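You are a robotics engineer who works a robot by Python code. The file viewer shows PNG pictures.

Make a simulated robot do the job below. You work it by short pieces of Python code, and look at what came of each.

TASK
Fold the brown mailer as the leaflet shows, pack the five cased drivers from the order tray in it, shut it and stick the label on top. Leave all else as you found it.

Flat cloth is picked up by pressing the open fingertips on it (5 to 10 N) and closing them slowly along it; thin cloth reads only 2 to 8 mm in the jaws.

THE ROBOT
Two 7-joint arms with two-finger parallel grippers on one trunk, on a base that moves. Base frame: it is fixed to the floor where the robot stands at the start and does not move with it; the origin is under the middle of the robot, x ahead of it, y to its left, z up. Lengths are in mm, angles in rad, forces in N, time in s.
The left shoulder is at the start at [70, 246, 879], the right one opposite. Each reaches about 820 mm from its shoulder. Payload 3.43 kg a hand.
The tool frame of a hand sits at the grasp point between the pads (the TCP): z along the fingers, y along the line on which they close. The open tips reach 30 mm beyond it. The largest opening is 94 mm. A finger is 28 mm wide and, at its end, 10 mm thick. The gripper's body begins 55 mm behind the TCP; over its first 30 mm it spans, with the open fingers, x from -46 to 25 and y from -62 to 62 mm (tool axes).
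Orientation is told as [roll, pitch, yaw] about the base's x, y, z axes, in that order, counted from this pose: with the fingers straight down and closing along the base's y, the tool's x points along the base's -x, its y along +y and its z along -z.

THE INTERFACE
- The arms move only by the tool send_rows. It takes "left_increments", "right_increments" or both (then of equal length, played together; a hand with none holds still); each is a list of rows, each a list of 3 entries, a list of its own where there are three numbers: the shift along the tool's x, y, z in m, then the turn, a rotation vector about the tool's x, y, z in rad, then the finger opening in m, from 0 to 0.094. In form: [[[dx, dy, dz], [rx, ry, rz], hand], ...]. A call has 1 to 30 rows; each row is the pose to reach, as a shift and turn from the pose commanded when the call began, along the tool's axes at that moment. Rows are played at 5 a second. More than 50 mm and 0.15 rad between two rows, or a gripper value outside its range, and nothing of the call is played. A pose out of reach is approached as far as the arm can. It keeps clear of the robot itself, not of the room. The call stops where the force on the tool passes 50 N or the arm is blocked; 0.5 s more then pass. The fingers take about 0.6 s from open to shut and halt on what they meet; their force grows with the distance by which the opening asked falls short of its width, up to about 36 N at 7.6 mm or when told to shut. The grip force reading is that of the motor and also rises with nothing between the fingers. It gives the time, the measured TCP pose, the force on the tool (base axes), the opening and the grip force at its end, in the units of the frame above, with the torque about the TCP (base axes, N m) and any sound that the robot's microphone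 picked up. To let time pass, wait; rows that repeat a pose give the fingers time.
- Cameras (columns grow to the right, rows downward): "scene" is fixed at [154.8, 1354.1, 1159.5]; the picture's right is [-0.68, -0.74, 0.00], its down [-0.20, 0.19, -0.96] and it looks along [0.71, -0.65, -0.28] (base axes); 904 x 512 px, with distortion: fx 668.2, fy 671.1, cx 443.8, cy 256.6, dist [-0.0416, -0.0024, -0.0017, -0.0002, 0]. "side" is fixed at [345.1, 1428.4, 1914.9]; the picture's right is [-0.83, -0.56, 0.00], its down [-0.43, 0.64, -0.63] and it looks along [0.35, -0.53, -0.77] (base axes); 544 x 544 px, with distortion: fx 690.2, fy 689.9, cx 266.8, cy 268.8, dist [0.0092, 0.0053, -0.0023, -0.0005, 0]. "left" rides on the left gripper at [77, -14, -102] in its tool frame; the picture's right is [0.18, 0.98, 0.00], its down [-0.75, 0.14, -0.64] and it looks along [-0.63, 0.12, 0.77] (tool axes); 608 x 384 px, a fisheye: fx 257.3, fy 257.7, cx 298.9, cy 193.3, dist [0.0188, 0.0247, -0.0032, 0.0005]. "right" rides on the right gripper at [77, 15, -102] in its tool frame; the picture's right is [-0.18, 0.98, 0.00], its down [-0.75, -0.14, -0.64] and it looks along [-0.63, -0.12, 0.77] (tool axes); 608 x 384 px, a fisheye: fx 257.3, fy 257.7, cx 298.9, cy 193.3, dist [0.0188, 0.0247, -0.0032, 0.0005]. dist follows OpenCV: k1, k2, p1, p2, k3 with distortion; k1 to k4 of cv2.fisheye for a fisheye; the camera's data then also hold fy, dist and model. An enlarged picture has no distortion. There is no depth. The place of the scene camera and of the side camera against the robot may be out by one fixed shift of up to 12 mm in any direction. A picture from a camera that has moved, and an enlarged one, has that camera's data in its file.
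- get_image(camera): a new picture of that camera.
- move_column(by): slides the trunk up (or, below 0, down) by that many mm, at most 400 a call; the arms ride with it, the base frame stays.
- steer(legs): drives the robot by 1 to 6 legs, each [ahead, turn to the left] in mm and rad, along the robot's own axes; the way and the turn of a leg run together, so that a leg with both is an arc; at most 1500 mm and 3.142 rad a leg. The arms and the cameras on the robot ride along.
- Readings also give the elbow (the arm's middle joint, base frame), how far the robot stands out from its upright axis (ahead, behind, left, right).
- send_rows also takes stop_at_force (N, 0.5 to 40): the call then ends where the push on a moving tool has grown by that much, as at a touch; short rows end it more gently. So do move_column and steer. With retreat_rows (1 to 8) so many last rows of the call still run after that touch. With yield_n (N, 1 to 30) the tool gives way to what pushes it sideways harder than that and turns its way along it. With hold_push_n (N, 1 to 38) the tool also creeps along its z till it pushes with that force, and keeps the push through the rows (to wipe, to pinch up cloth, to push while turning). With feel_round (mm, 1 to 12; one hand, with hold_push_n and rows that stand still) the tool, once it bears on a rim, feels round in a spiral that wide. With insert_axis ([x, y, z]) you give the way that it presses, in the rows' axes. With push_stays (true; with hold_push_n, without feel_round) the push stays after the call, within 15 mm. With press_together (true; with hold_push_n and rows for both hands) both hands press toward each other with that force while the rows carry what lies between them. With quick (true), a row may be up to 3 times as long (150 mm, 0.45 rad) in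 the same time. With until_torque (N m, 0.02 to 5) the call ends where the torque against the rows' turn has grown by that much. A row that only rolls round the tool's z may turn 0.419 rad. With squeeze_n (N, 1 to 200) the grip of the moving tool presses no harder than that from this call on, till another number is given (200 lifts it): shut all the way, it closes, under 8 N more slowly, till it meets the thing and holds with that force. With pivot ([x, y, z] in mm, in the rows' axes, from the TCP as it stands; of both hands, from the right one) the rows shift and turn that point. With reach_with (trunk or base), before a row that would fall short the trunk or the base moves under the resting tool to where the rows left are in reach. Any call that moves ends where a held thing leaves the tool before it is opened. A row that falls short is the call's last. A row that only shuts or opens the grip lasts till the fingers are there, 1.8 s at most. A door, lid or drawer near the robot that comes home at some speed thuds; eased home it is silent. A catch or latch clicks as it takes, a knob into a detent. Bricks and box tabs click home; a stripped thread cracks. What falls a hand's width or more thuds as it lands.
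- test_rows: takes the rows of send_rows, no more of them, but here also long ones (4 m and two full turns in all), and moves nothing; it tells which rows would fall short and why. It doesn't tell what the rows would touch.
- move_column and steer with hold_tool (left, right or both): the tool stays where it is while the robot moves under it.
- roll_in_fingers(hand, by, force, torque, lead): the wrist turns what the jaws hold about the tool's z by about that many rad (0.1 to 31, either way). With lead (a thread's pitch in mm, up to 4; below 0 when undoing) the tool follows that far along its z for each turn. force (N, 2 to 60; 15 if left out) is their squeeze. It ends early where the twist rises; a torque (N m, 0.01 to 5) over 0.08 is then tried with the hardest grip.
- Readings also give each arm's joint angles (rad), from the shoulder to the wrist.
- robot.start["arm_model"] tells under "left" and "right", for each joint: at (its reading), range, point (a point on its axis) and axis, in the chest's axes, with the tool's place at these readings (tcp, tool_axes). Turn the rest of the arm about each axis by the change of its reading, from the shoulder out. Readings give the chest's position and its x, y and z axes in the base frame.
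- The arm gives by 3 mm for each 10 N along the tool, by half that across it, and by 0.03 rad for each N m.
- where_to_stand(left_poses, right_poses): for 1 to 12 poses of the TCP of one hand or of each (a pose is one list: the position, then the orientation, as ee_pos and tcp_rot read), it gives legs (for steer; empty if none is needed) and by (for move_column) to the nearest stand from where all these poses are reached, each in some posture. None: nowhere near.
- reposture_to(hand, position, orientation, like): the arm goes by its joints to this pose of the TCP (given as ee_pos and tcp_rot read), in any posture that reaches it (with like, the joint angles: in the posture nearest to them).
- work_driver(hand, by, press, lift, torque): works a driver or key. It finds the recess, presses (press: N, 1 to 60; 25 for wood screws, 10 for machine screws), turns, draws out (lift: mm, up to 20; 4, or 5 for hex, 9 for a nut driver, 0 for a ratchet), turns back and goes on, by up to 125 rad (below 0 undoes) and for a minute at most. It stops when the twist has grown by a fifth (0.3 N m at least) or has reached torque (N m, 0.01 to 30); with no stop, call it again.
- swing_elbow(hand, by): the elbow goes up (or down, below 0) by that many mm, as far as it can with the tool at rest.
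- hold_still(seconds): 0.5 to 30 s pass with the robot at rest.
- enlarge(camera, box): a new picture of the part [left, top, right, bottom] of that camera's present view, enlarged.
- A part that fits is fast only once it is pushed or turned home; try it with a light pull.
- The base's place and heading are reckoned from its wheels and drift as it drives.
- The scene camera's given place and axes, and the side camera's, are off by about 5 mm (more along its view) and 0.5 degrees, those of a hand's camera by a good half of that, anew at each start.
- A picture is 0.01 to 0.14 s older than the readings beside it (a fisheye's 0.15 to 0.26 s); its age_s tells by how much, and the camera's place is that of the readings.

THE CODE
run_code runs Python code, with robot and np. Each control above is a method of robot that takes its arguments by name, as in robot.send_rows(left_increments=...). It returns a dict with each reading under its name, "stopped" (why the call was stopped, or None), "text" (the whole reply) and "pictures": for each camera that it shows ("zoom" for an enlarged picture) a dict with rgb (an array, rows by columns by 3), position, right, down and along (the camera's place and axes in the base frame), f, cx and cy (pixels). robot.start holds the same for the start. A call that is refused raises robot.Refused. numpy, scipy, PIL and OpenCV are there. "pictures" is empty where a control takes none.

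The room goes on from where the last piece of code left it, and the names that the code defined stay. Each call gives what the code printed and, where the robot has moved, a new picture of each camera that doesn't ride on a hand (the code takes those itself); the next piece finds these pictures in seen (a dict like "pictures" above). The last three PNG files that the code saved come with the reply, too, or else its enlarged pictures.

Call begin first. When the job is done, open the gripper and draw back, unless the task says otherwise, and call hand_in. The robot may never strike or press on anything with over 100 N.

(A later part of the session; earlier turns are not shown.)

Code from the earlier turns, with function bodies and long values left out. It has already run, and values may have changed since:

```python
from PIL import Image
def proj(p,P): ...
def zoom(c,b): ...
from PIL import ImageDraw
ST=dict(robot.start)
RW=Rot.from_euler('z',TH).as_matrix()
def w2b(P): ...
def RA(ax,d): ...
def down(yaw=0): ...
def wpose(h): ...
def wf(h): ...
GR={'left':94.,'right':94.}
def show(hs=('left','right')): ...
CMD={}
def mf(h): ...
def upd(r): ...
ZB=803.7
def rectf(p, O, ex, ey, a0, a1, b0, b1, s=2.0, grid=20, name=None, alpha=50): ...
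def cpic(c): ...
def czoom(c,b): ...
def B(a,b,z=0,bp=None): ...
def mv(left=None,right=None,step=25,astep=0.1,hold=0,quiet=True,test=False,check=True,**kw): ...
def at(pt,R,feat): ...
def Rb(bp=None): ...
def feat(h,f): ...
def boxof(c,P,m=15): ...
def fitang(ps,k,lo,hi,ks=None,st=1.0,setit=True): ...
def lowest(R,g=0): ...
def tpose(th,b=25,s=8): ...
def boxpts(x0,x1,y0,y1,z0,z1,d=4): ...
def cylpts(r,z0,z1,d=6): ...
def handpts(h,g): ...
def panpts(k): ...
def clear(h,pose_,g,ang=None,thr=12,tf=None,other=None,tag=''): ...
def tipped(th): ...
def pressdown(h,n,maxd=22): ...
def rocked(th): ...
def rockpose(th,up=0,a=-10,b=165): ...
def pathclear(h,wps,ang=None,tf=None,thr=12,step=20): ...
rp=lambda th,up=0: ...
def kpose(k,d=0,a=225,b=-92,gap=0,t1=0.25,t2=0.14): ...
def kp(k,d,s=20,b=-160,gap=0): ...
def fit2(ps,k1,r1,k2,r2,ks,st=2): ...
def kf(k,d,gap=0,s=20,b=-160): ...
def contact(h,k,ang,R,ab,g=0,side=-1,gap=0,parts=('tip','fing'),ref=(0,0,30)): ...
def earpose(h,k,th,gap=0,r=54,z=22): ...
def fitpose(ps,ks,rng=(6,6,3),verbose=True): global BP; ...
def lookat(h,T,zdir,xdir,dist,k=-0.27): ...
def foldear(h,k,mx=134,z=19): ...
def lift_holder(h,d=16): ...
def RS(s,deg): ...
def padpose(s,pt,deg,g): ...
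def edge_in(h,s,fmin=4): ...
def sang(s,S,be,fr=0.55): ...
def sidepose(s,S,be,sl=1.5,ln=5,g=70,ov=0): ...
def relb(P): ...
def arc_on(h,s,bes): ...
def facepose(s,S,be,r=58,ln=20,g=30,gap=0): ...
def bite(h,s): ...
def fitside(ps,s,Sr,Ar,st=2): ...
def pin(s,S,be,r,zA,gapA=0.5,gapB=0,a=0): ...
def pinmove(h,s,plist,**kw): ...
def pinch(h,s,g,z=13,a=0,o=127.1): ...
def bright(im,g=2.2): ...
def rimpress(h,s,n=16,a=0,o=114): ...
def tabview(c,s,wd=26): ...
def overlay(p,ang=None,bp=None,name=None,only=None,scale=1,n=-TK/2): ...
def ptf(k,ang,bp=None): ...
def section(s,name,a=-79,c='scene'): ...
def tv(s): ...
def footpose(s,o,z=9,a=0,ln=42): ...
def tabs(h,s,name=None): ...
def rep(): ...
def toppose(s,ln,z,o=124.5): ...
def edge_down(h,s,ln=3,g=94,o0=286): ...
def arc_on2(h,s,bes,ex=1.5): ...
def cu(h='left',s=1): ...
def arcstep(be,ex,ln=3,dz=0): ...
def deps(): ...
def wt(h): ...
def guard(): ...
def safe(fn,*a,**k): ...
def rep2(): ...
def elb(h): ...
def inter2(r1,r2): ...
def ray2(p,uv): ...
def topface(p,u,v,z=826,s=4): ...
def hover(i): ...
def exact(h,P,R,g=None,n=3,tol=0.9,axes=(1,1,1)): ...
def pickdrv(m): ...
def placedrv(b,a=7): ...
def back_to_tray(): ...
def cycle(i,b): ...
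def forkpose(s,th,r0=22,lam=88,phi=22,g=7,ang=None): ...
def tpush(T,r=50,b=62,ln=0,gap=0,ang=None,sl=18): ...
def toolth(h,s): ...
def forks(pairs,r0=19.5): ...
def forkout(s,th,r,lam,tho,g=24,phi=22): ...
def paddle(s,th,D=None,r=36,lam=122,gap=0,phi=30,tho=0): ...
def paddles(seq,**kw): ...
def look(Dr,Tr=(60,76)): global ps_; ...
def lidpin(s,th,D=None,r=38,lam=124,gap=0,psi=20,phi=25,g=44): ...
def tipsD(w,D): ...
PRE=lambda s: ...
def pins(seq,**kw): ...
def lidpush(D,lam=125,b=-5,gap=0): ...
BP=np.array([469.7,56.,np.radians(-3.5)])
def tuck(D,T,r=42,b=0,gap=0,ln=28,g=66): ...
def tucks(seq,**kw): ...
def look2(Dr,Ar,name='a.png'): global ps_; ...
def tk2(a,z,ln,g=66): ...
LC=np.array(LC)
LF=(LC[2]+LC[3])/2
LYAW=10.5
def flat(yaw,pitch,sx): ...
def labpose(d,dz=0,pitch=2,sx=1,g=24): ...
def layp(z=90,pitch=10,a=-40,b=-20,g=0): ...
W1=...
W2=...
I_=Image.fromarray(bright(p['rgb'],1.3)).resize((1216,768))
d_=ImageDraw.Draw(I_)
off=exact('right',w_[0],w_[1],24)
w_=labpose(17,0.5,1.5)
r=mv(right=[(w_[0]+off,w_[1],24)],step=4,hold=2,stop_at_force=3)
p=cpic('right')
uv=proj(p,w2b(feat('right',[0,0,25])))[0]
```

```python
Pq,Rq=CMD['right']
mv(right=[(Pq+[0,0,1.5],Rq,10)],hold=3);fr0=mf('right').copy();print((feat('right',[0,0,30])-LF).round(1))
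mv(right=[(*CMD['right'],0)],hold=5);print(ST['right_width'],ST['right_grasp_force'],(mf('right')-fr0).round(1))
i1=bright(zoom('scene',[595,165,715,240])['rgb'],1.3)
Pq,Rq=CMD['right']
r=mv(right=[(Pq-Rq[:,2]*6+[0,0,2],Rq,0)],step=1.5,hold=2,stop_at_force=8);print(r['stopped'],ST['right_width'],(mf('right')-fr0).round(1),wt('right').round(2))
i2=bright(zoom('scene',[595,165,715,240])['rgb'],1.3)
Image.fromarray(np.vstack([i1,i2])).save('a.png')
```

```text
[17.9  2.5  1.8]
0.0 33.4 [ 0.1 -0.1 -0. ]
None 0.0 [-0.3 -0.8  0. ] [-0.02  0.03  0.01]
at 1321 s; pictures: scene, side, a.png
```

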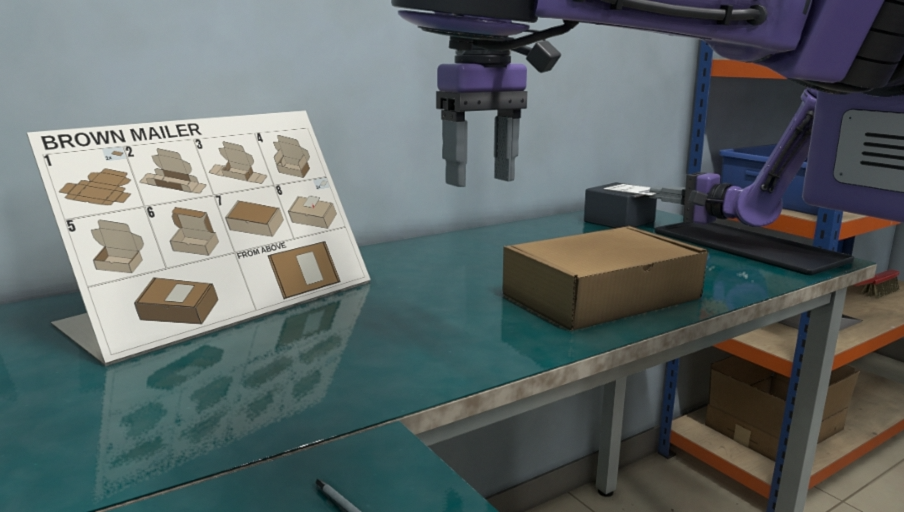

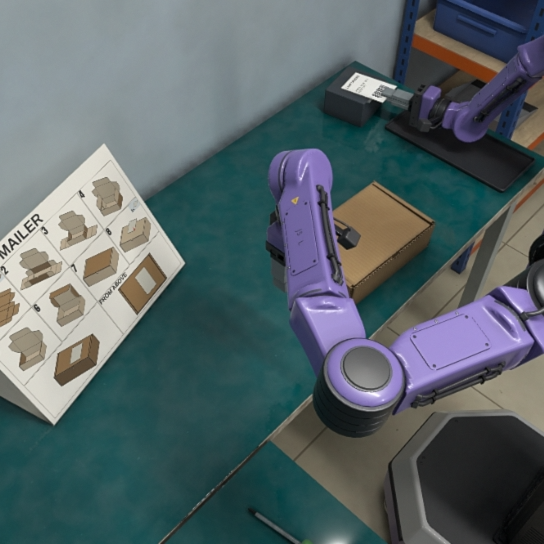

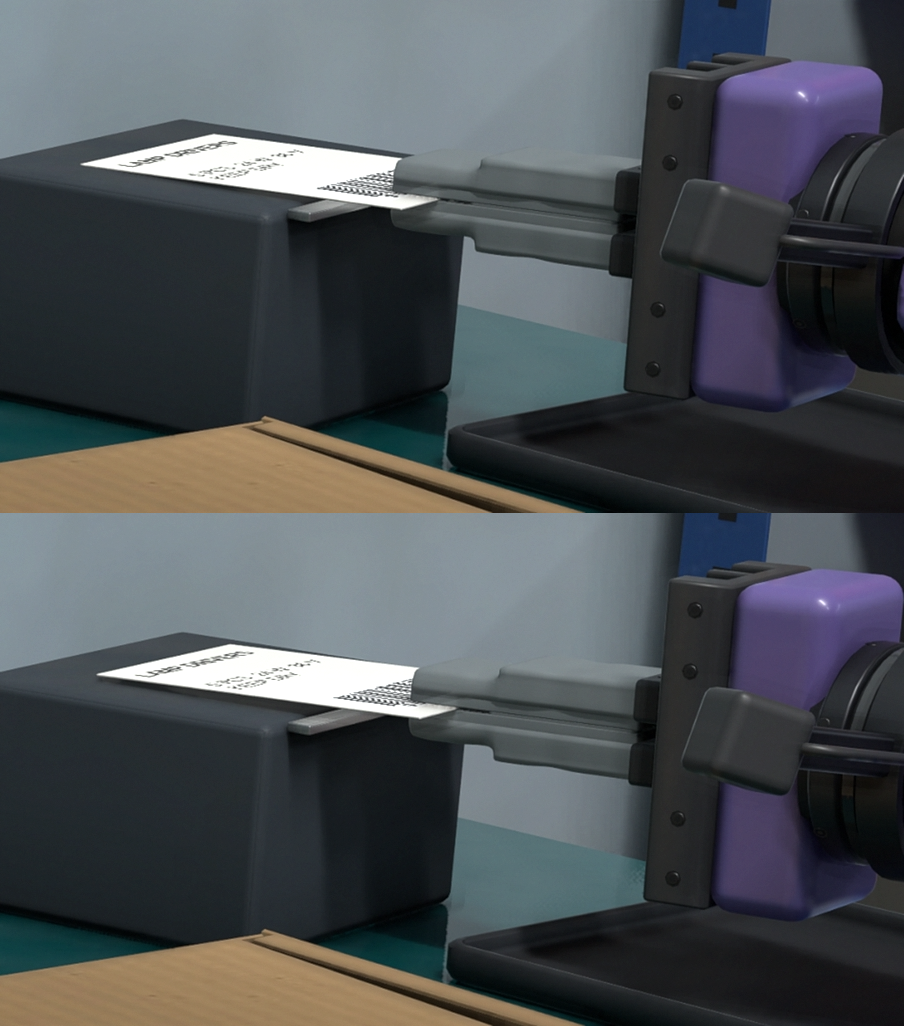

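```python
Pq,Rq=CMD['right']
mv(right=[(Pq-Rq[:,2]*10+[0,0,20],Rq,0),(Pq-Rq[:,2]*70+[0,0,60],Rq,0)],step=6,hold=3)
def labcorners(guess,cams=('scene','side'),save=None):
    obs=[];ims=[]
    for c in cams:
        bx=boxof(c,list(guess),8);q=czoom(c,bx);obs.append(q);I=Image.fromarray(q['rgb']);d=ImageDraw.Draw(I)
        uv=proj(q,w2b(guess));d.line([tuple(x) for x in uv]+[tuple(uv[0])],fill=(255,0,0));ims.append(I);print(c,uv.round(0).tolist())
    if save:
        for I,n in zip(ims,save):I.save(n)
    return obs
LT=np.array([[37.5,0,126],[-37.5,0,126],[-37.5,0,12],[37.5,0,12]])
Pm,Rm=wpose('right');obs_=labcorners(LT@Rm.T+Pm,save=('a.png','b.png'))
```

```text
scene [[86.0, 255.0], [286.0, 215.0], [822.0, 265.0], [630.0, 309.0]]
side [[59.0, 279.0], [165.0, 165.0], [486.0, 268.0], [386.0, 388.0]]
at 1325 s; pictures: scene, side, a.png, b.png
```

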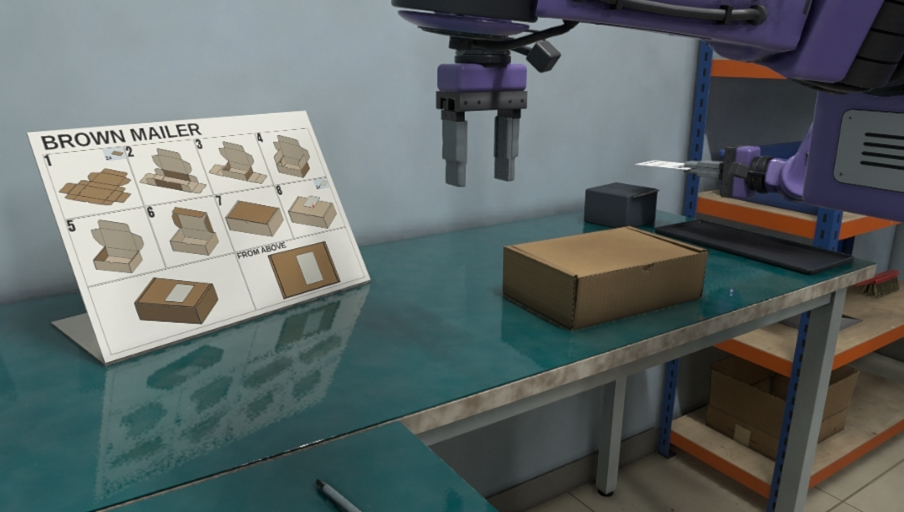

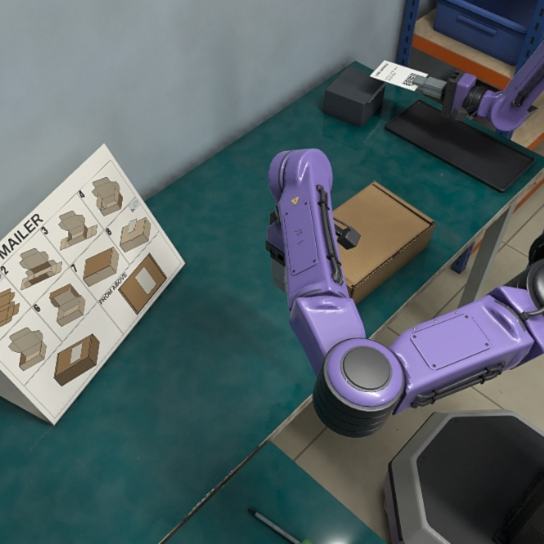

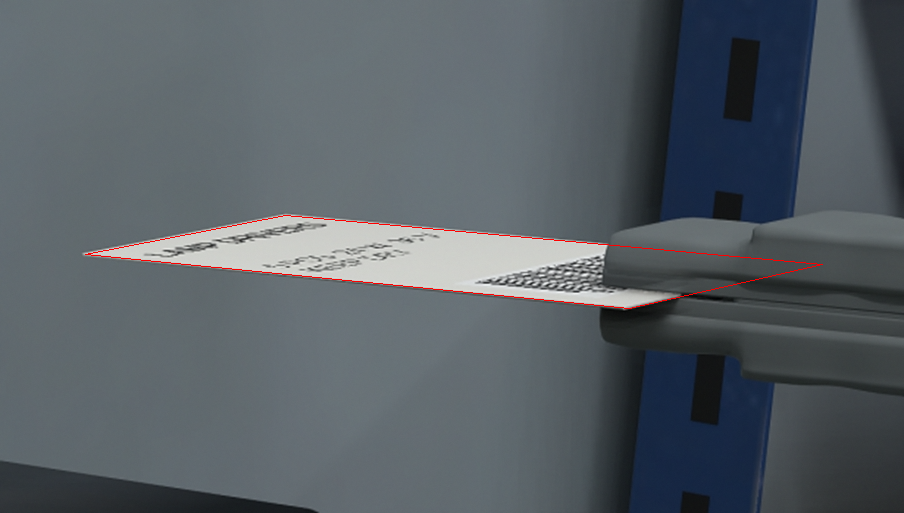

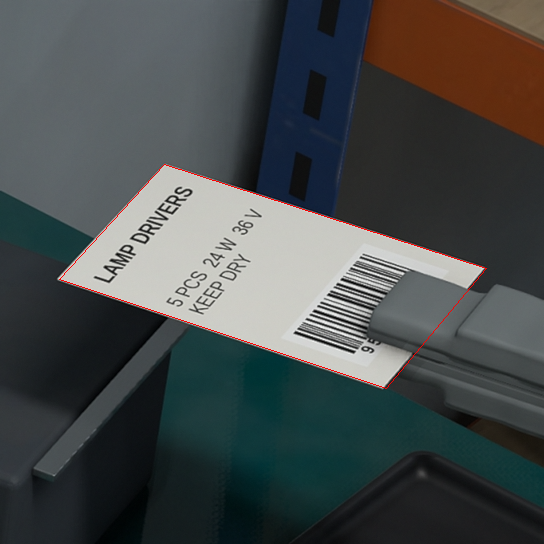

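```python
W2=[(np.array([560.,-300,975]),flat(8,6,1),0),(np.array([470.,-130,965]),flat(2,7.5,1),0),layp(145,7.5,-39),layp(118,7.5,-39)]
Rl=Rb()@down(-90)
WL=[(np.array([490.,270,1040]),down(-45),0),(B(40,110,200),Rl,0),(B(40,40,175),Rl,0)]
mv(right=W2,step=14,astep=0.06,hold=2);print(elb('right'));
mv(left=WL,test=True)
mv(left=WL,step=18,hold=3);show()
pl=cpic('left');pr=cpic('right');q2=czoom('side',[280,170,445,320]);q=czoom('scene',[495,205,720,335])
def rectb(p,z,name=None,s=3.5,rng=(-100,100,-140,140)):
    return rectf(p,w2b(B(0,0,z)),RW@Rb()[:,0],RW@Rb()[:,1],*rng,s,20,name,40)
rectb(pl,75,'a.png');rectb(q,75,'b.png');Image.fromarray(q['rgb']).save('c.png')
```

```text
[ 333. -124. 1217.]
every row is in reach
L P [513.8  92.4 977.3] z [-0.  0. -1.] x [0.06 1.   0.  ] F [ 0.6  0.5 -0.5] T [0.03 0.01 0.02] w 0.0 q [ 1.63  0.55  1.46  1.63 -0.96 -1.8   0.02]
R P [401.8  36.2 928.2] z [ 0.99 -0.06 -0.13] x [0.06 1.   0.  ] F [ 0.3 -0.6  0.3] T [0.04 0.03 0.  ] w 0.0 q [ 1.77 -0.36  0.76  1.95 -0.4   2.49  0.11]
at 1338 s; pictures: scene, side, a.png, b.png, c.png
```

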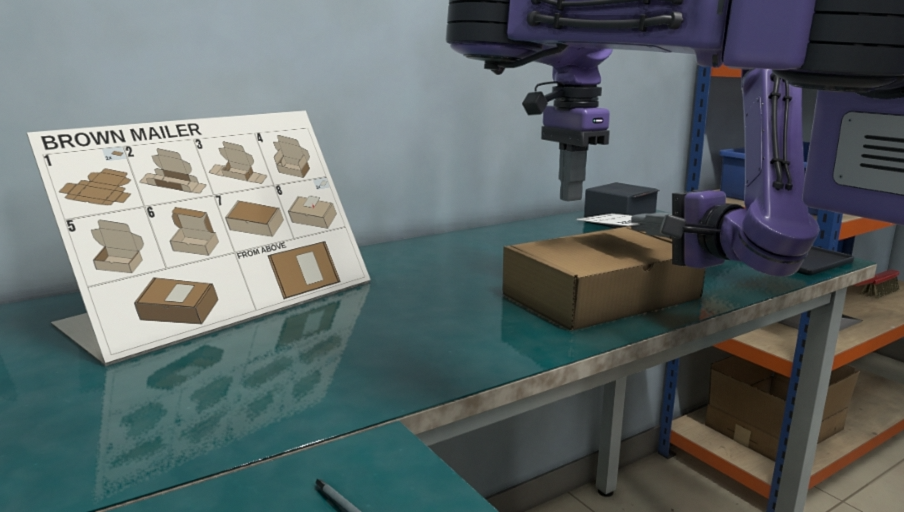

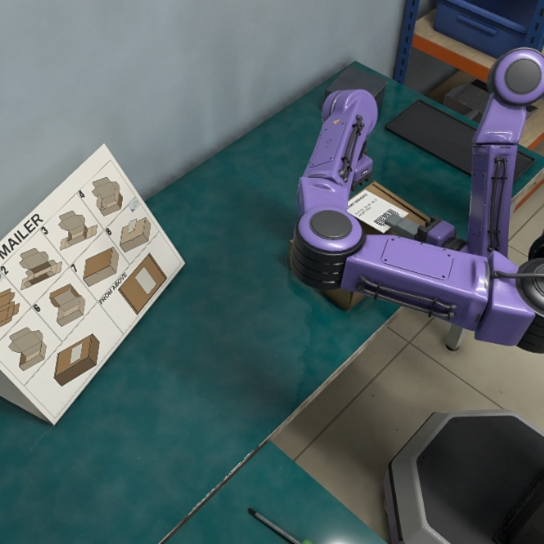

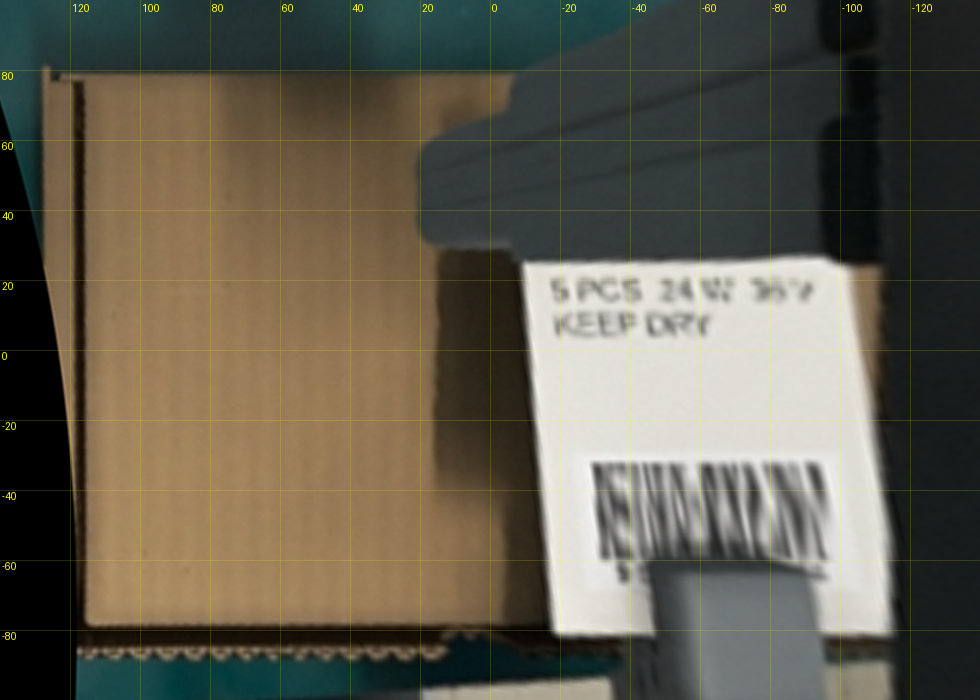

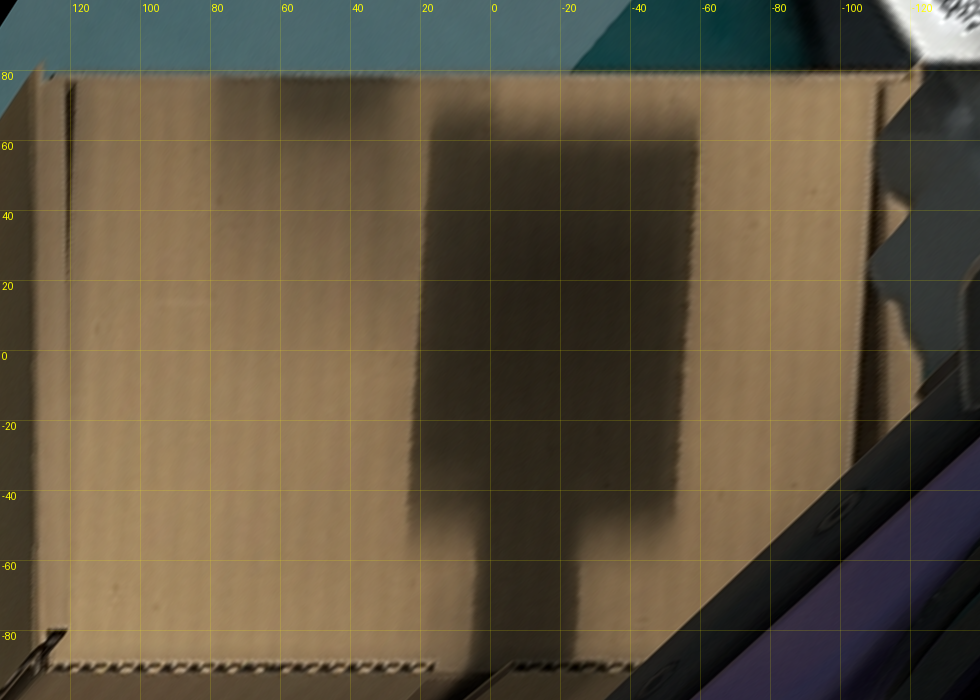

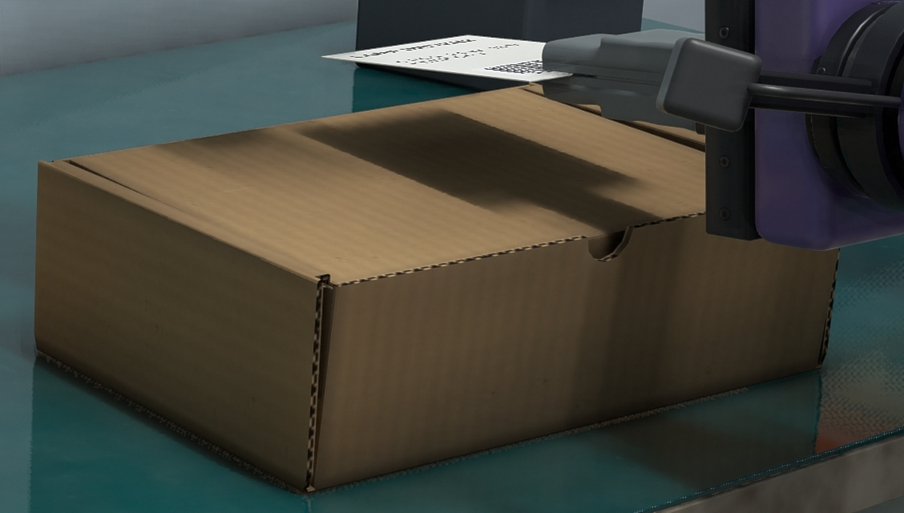

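```python
w_=layp(95,7.5,-39.8,-19.7);r=mv(right=[w_],step=4,hold=2,stop_at_force=4);print(r['stopped'])
w_=layp(90,7.5,-39.8,-19.7);off=exact('right',w_[0],w_[1],0,n=4)
Pm,Rm=wpose('right');print(np.array([relb(x_) for x_ in LT@Rm.T+Pm]).round(1),mf('right').round(1))
WL=[(B(54,-20,150),Rl,0),(B(54,-20,118),Rl,0)]
mv(left=WL,test=True);clear('left',WL[-1],0,other=('right',CMD['right'],0))
mv(left=WL,step=10,hold=3);fl0=mf('left').copy();fr0=mf('right').copy()
Pm,Rm=wpose('right');print(np.array([relb(x_) for x_ in LT@Rm.T+Pm]).round(1),relb(feat('left',[0,0,30])).round(1))
Image.fromarray(zoom('scene',[560,205,690,285])['rgb']).save('c.png')
Image.fromarray(bright(cpic('right')['rgb'],1.2)).resize((1216,768)).save('a.png')
```

```text
None
[[ 54.6  18.6  77.2]
 [ 55.  -56.4  77.2]
 [-58.  -57.   92.4]
 [-58.3  18.   92.4]] [ 0.3  0.1 -0.5]
every row is in reach
 left hands 80
[[ 54.6  18.5  77.1]
 [ 55.  -56.5  77.1]
 [-58.  -57.1  92.3]
 [-58.4  17.9  92.3]] [ 54.4 -21.   88. ]
at 1344 s; pictures: scene, side, c.png, a.png
```

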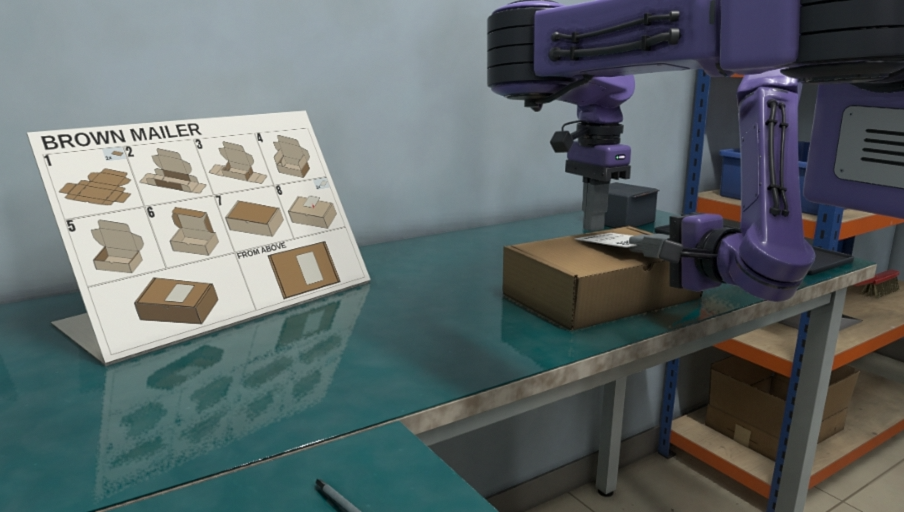

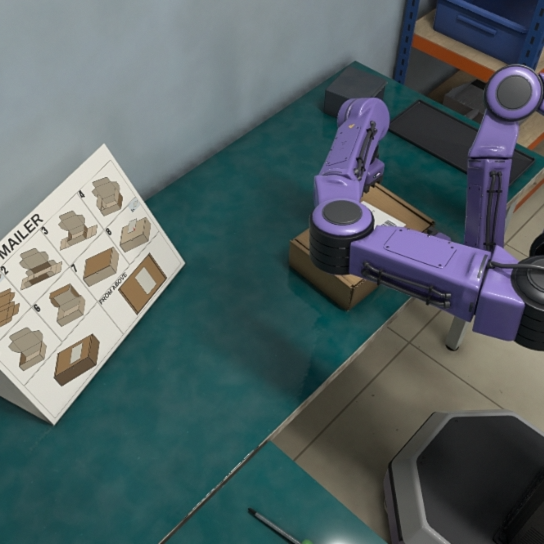

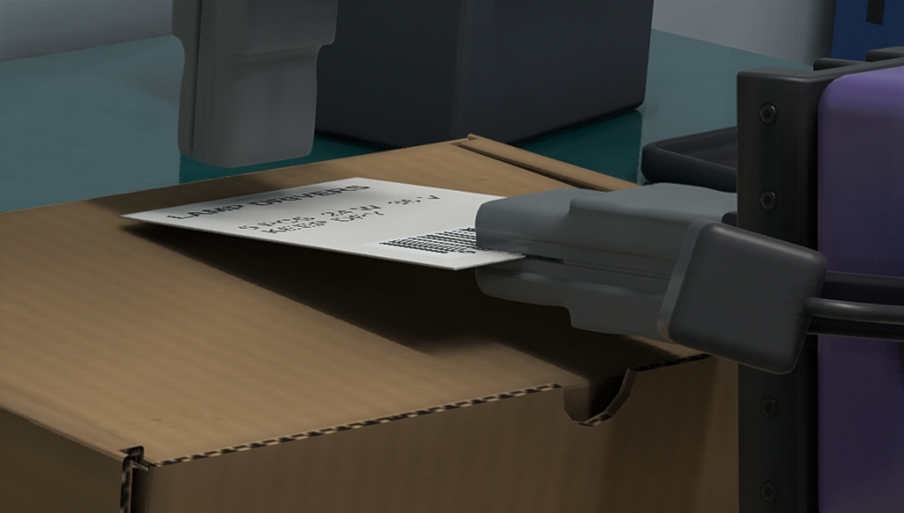

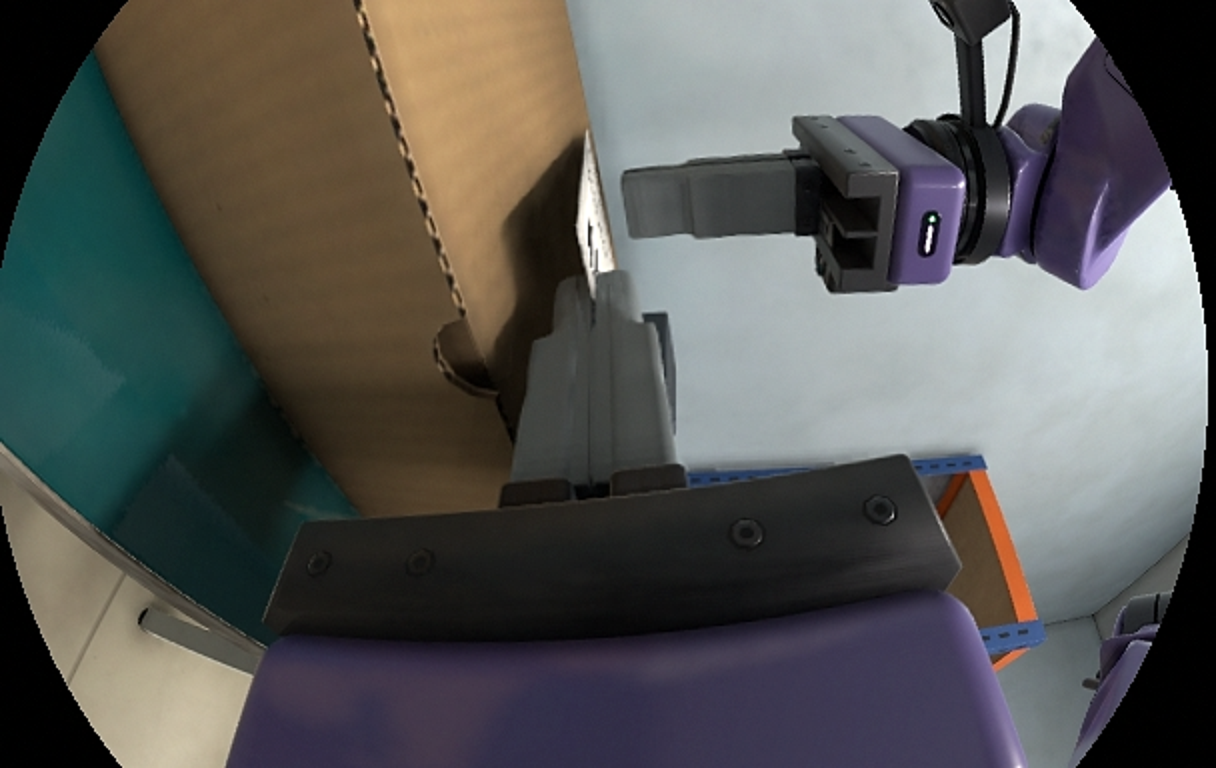

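```python
Pq,Rq=CMD['right']
mv(right=[(Pq+Rb()@np.array([1,0,-2.3]),Rq,0)],step=1.5,hold=3);print((mf('right')-fr0).round(1))
for z_ in(81,78,76.5,75,73.5):
    mv(left=[(B(54,-19.5,z_+30),Rl,0)],step=2,hold=3);F_=mf('left')-fl0;print(z_,relb(feat('left',[0,0,30])).round(1),F_.round(1),(mf('right')-fr0).round(1))
    if F_[2]>2.5:break
Pm,Rm=wpose('right');print(np.array([relb(x_) for x_ in LT@Rm.T+Pm]).round(1))
Image.fromarray(zoom('scene',[560,205,690,285])['rgb']).save('c.png')
```

```text
[-0.2 -0.1 -0.8]
81 [ 54.1 -17.5  81.3] [-0.2 -0.2  0.1] [-0.4 -0.2 -0.1]
78 [ 50.9 -18.6  78.6] [-0.2 -0.1 -0.3] [ 0.1  0.3 -0.1]
76.5 [ 52.4 -18.2  77.3] [ 0.  -0.5  0.2] [-0.4  0.3 -0.4]
75 [ 53.6 -19.4  78. ] [-0.5 -0.5  1.3] [ 0.2  0.4 -1.3]
73.5 [ 53.6 -19.4  77.5] [-0.3 -0.2  4. ] [ 0.6  0.5 -1.9]
[[ 55.3  19.4  74.1]
 [ 55.7 -55.6  74.1]
 [-57.2 -56.2  89.8]
 [-57.6  18.8  89.8]]
at 1351 s; pictures: scene, side, c.png
```

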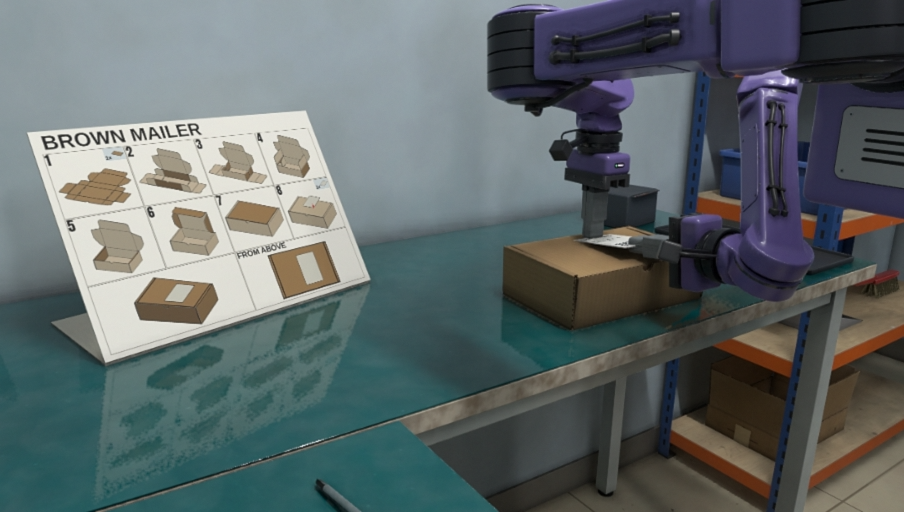

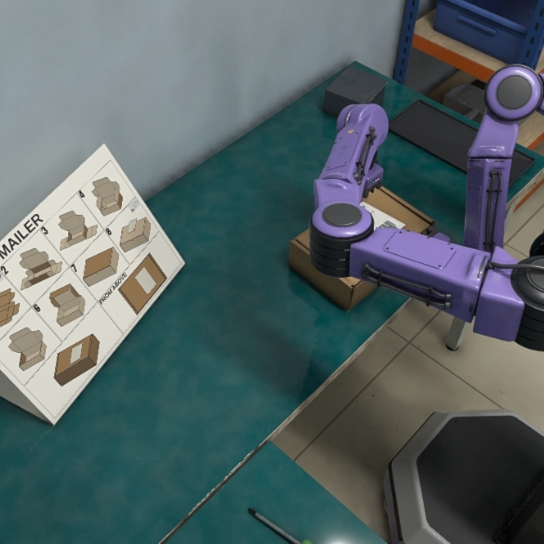

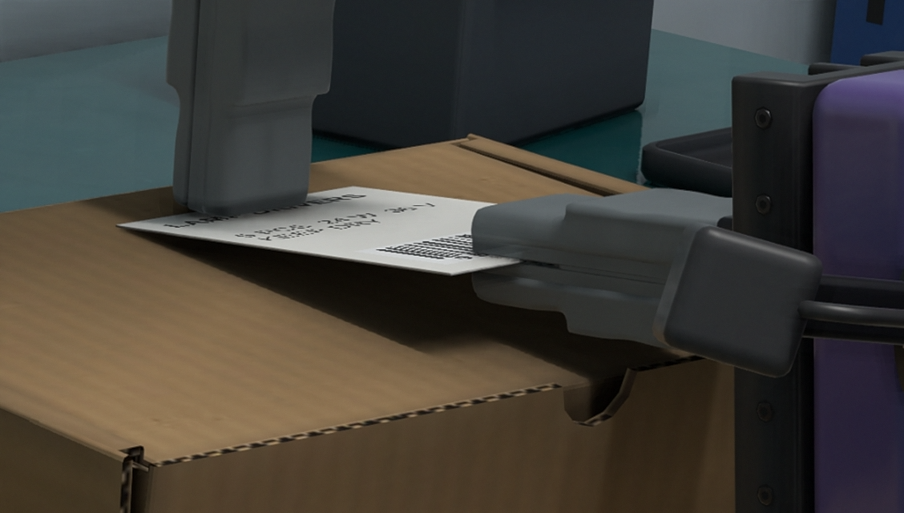

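```python
Pq,Rq=CMD['right']
safe(mv,right=[(Pq,Rq,5)],hold=4);GR['right']=5;print(ST['right_width'],(mf('right')-fr0).round(1),(wf('left')-fl0).round(1))
i1=zoom('scene',[560,205,690,285])['rgb']
Pq,Rq=CMD['right']
safe(mv,right=[(Pq-Rq[:,2]*32,Rq,5)],step=2.5,hold=3);print((wf('right')-fr0).round(1),(wf('left')-fl0).round(1),relb(feat('right',[0,0,30])).round(1))
i2=zoom('scene',[560,205,690,285])['rgb']
Image.fromarray(np.vstack([i1,i2])).save('c.png')
```

```text
4.2 [ 0.   0.2 -0.6] [ 0.3 -0.9  3.1]
[0.9 0.6 0. ] [-0.7 -0.4 -0. ] [-68.8 -19.   92.2]
at 1356 s; pictures: scene, side, c.png
```

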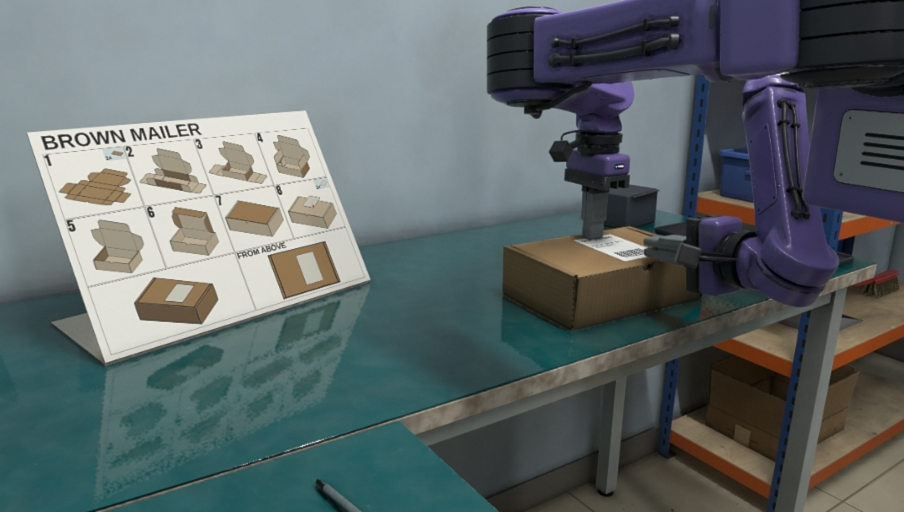

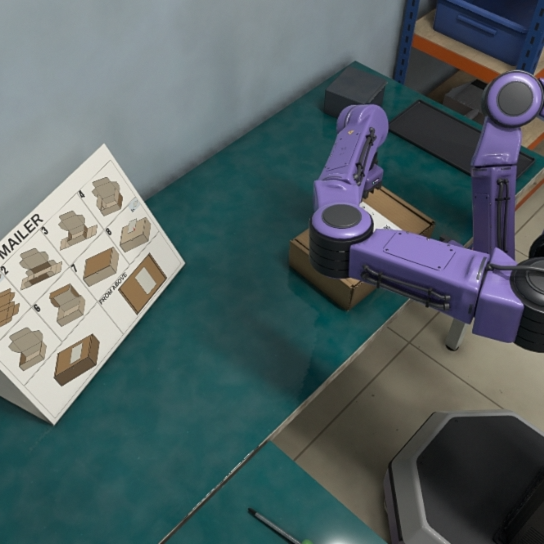

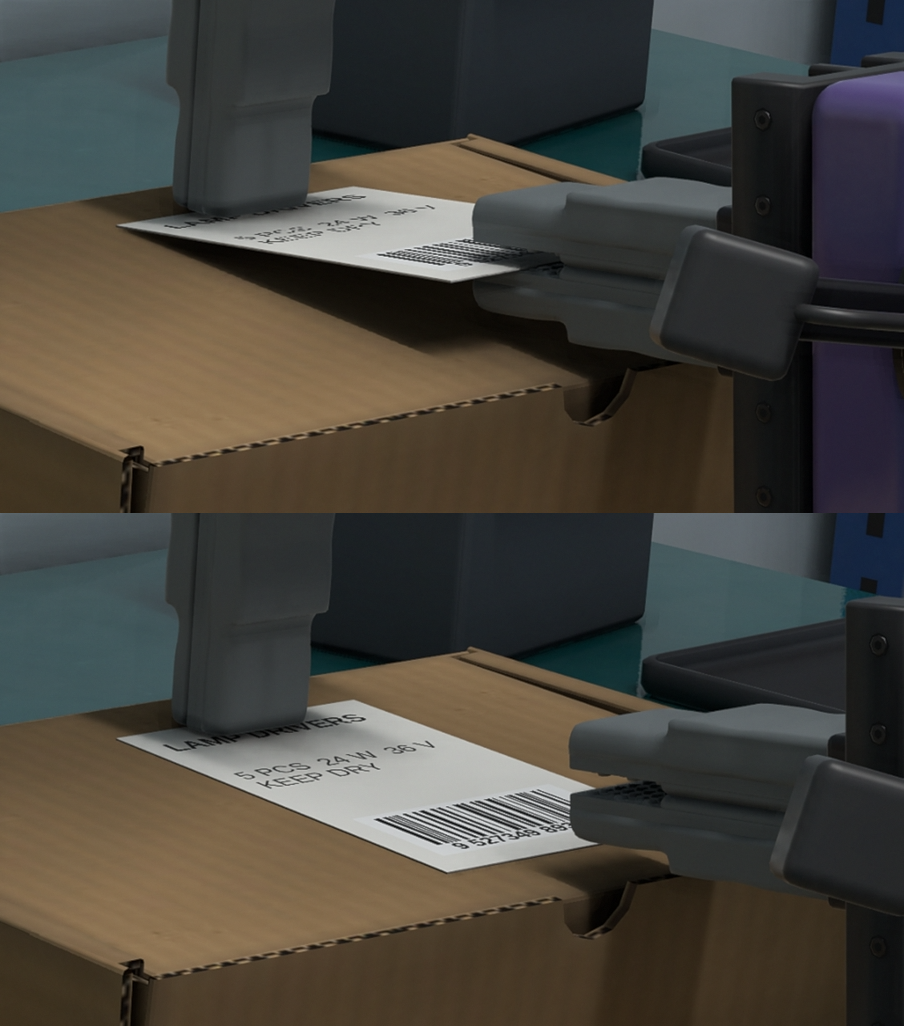

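```python
Pq,Rq=CMD['right']
mv(right=[(Pq+[0,0,50],Rq,5),(np.array([440.,-130,975]),flat(2,12,1),30),(np.array([520.,-280,1000]),flat(8,30,1),40)],step=16,hold=1)
def lidz(a): return 75.6-(80-a)*0.031+0.5
def dab(a,b,N=10,t=1.5):
    Rl=Rb()@down(-90);z=lidz(a)+30
    P=CMD['left'][0]
    mv(left=[(np.array([P[0],P[1],ZB+z+9]),Rl,0),(B(a,b,z+9),Rl,0),(B(a,b,z+3),Rl,0)],step=8,hold=3);f0_=mf('left').copy()
    d=0
    for i in range(8):
        mv(left=[(B(a,b,z-d),Rl,0)],step=2,hold=2);F=mf('left')-f0_
        if F[2]>N-1.5 or d>9:break
        d+=min(2.5,max(1,(N-F[2])*0.4))
    r=upd(robot.hold_still(seconds=t));print((a,b),'d',round(d,1),relb(feat('left',[0,0,30])).round(1),(mf('left')-f0_).round(1),[l for l in r['text'].split('\n') if 'heard' in l])
dab(0,-19.5,10,2.5)
Image.fromarray(zoom('scene',[495,205,720,335])['rgb']).save('c.png')
```

```text
(0, -19.5) d 6.0 [ -1.3 -21.   72.5] [ 0.3 -1.5 10.7] []
at 1371 s; pictures: scene, side, c.png
```

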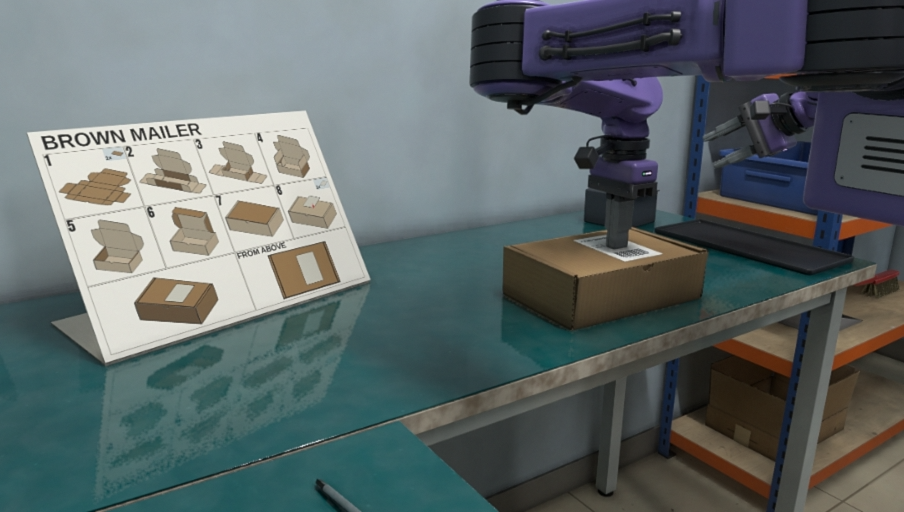

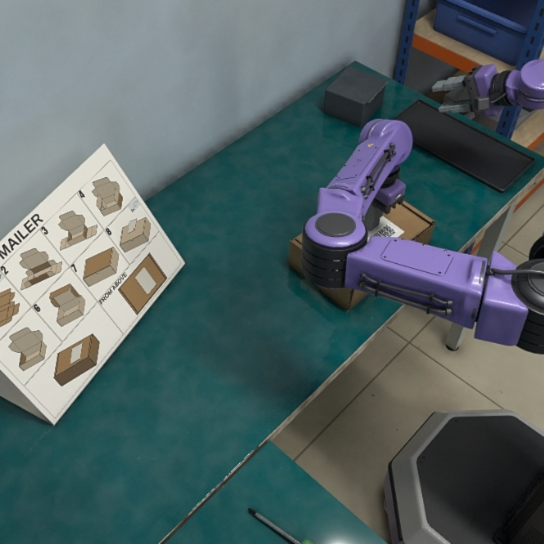

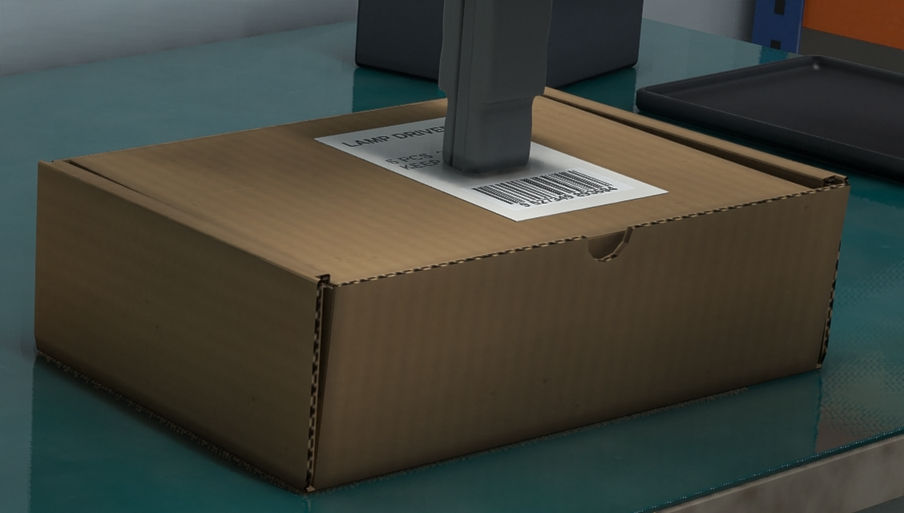

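```python
for a_,bs in((44,(-19.5,3,-42)),(15,(-42,-19.5,3)),(-15,(3,-19.5,-42)),(-45,(-42,-19.5,3))):
    for b_ in bs: dab(a_,b_,9,1.0)
P_=CMD['left'][0];Rl=Rb()@down(-90)
mv(left=[(P_+[0,0,20],Rl,0),(B(10,50,185),Rl,0)],step=10,hold=3)
pl=cpic('left');rectb(pl,73.5,'a.png')
Image.fromarray(zoom('scene',[495,205,720,335])['rgb']).save('c.png')
```

```text
(44, -19.5) d 4.7 [ 44.  -19.   73.5] [-0.4  1.8  8.6] []
(44, 3) d 5.0 [44.3  3.7 73.3] [ 1.1 -2.   8.2] []
(44, -42) d 5.4 [ 44.7 -41.3  73.1] [ 1.3 -0.4  9.1] []
(15, -42) d 6.3 [ 15.8 -42.5  73.3] [ 1.4 -0.5  8.3] []
(15, -19.5) d 5.0 [ 15.3 -20.2  73. ] [-0.9  1.4  9. ] []
(15, 3) d 3.8 [14.   1.9 72.7] [-0.4  0.8  8.7] []
(-15, 3) d 5.0 [-14.6   4.5  72.7] [1.2 0.3 9.2] []
(-15, -19.5) d 6.0 [-15.2 -19.8  73. ] [-1.3  0.7  8.8] []
(-15, -42) d 5.5 [-15.5 -42.6  71.6] [2.3 1.3 9.2] []
(-45, -42) d 6.0 [-45.8 -43.   70.1] [-1.   0.1  9.4] []
(-45, -19.5) d 4.5 [-46.6 -19.6  71.2] [-3.   0.8  9.6] []
(-45, 3) d 5.0 [-45.4   3.5  72.1] [-0.2  4.2  9.4] []
at 1446 s; pictures: scene, side, a.png, c.png
```

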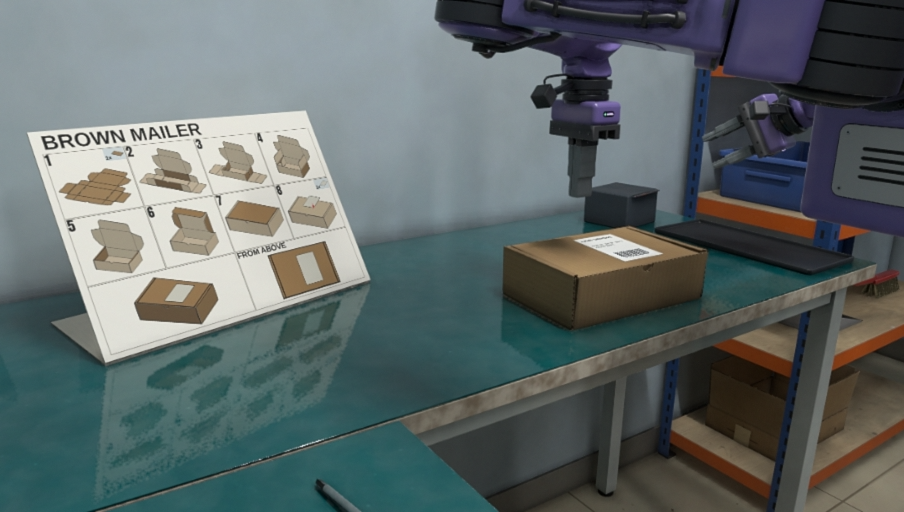

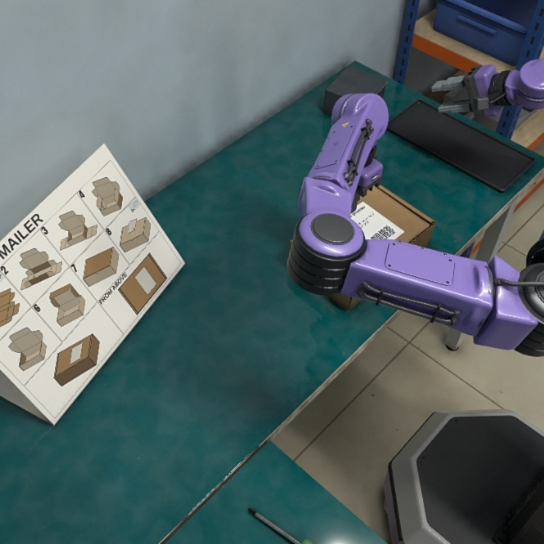

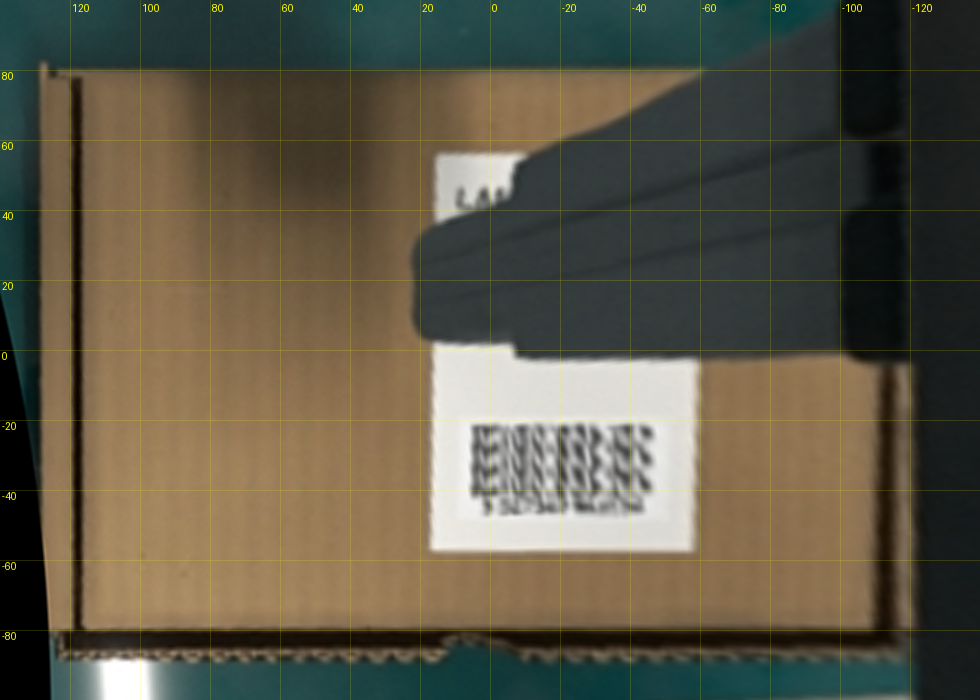

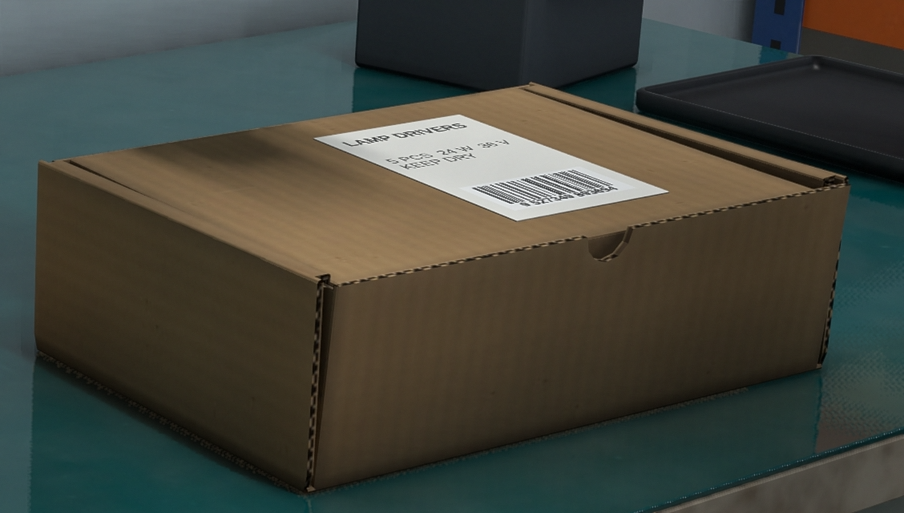

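```python
bx=[560,222,680,272];i1=zoom('scene',bx)['rgb']
dab(0,-30,4,0.5);P_,R_=CMD['left'];f0_=fl0.copy()
for k_ in range(1,5):
    mv(left=[(P_+Rb()@np.array([0,5.*k_,0]),R_,0)],step=2.5,hold=2);print(relb(feat('left',[0,0,30])).round(1),mf('left').round(1))
mv(left=[(CMD['left'][0]+[0,0,20],R_,0),(B(10,50,185),R_,0)],step=10,hold=3)
i2=zoom('scene',bx)['rgb']
def wm(i): 
    m_=(i.min(2)>150);return np.argwhere(m_).mean(0).round(2),m_.sum()
print(wm(i1),wm(i2));Image.fromarray(np.vstack([i1,i2])).save('a.png')
```

```text
(0, -30) d 2.6 [  0.3 -28.7  71.5] [0.3 1.1 3.3] []
[ -0.4 -26.5  71.2] [ 0.1 -3.6  3.5]
[  1.5 -21.7  72.8] [-1.2 -4.1  4.4]
[  0.8 -17.8  72.9] [-0.5 -4.5  5.2]
[ -1.2 -12.3  71.6] [-0.4 -4.6  5.1]
(array([256.73, 429.77]), np.int64(53300)) (array([256.69, 429.45]), np.int64(53311))
at 1461 s; pictures: scene, side, a.png
```

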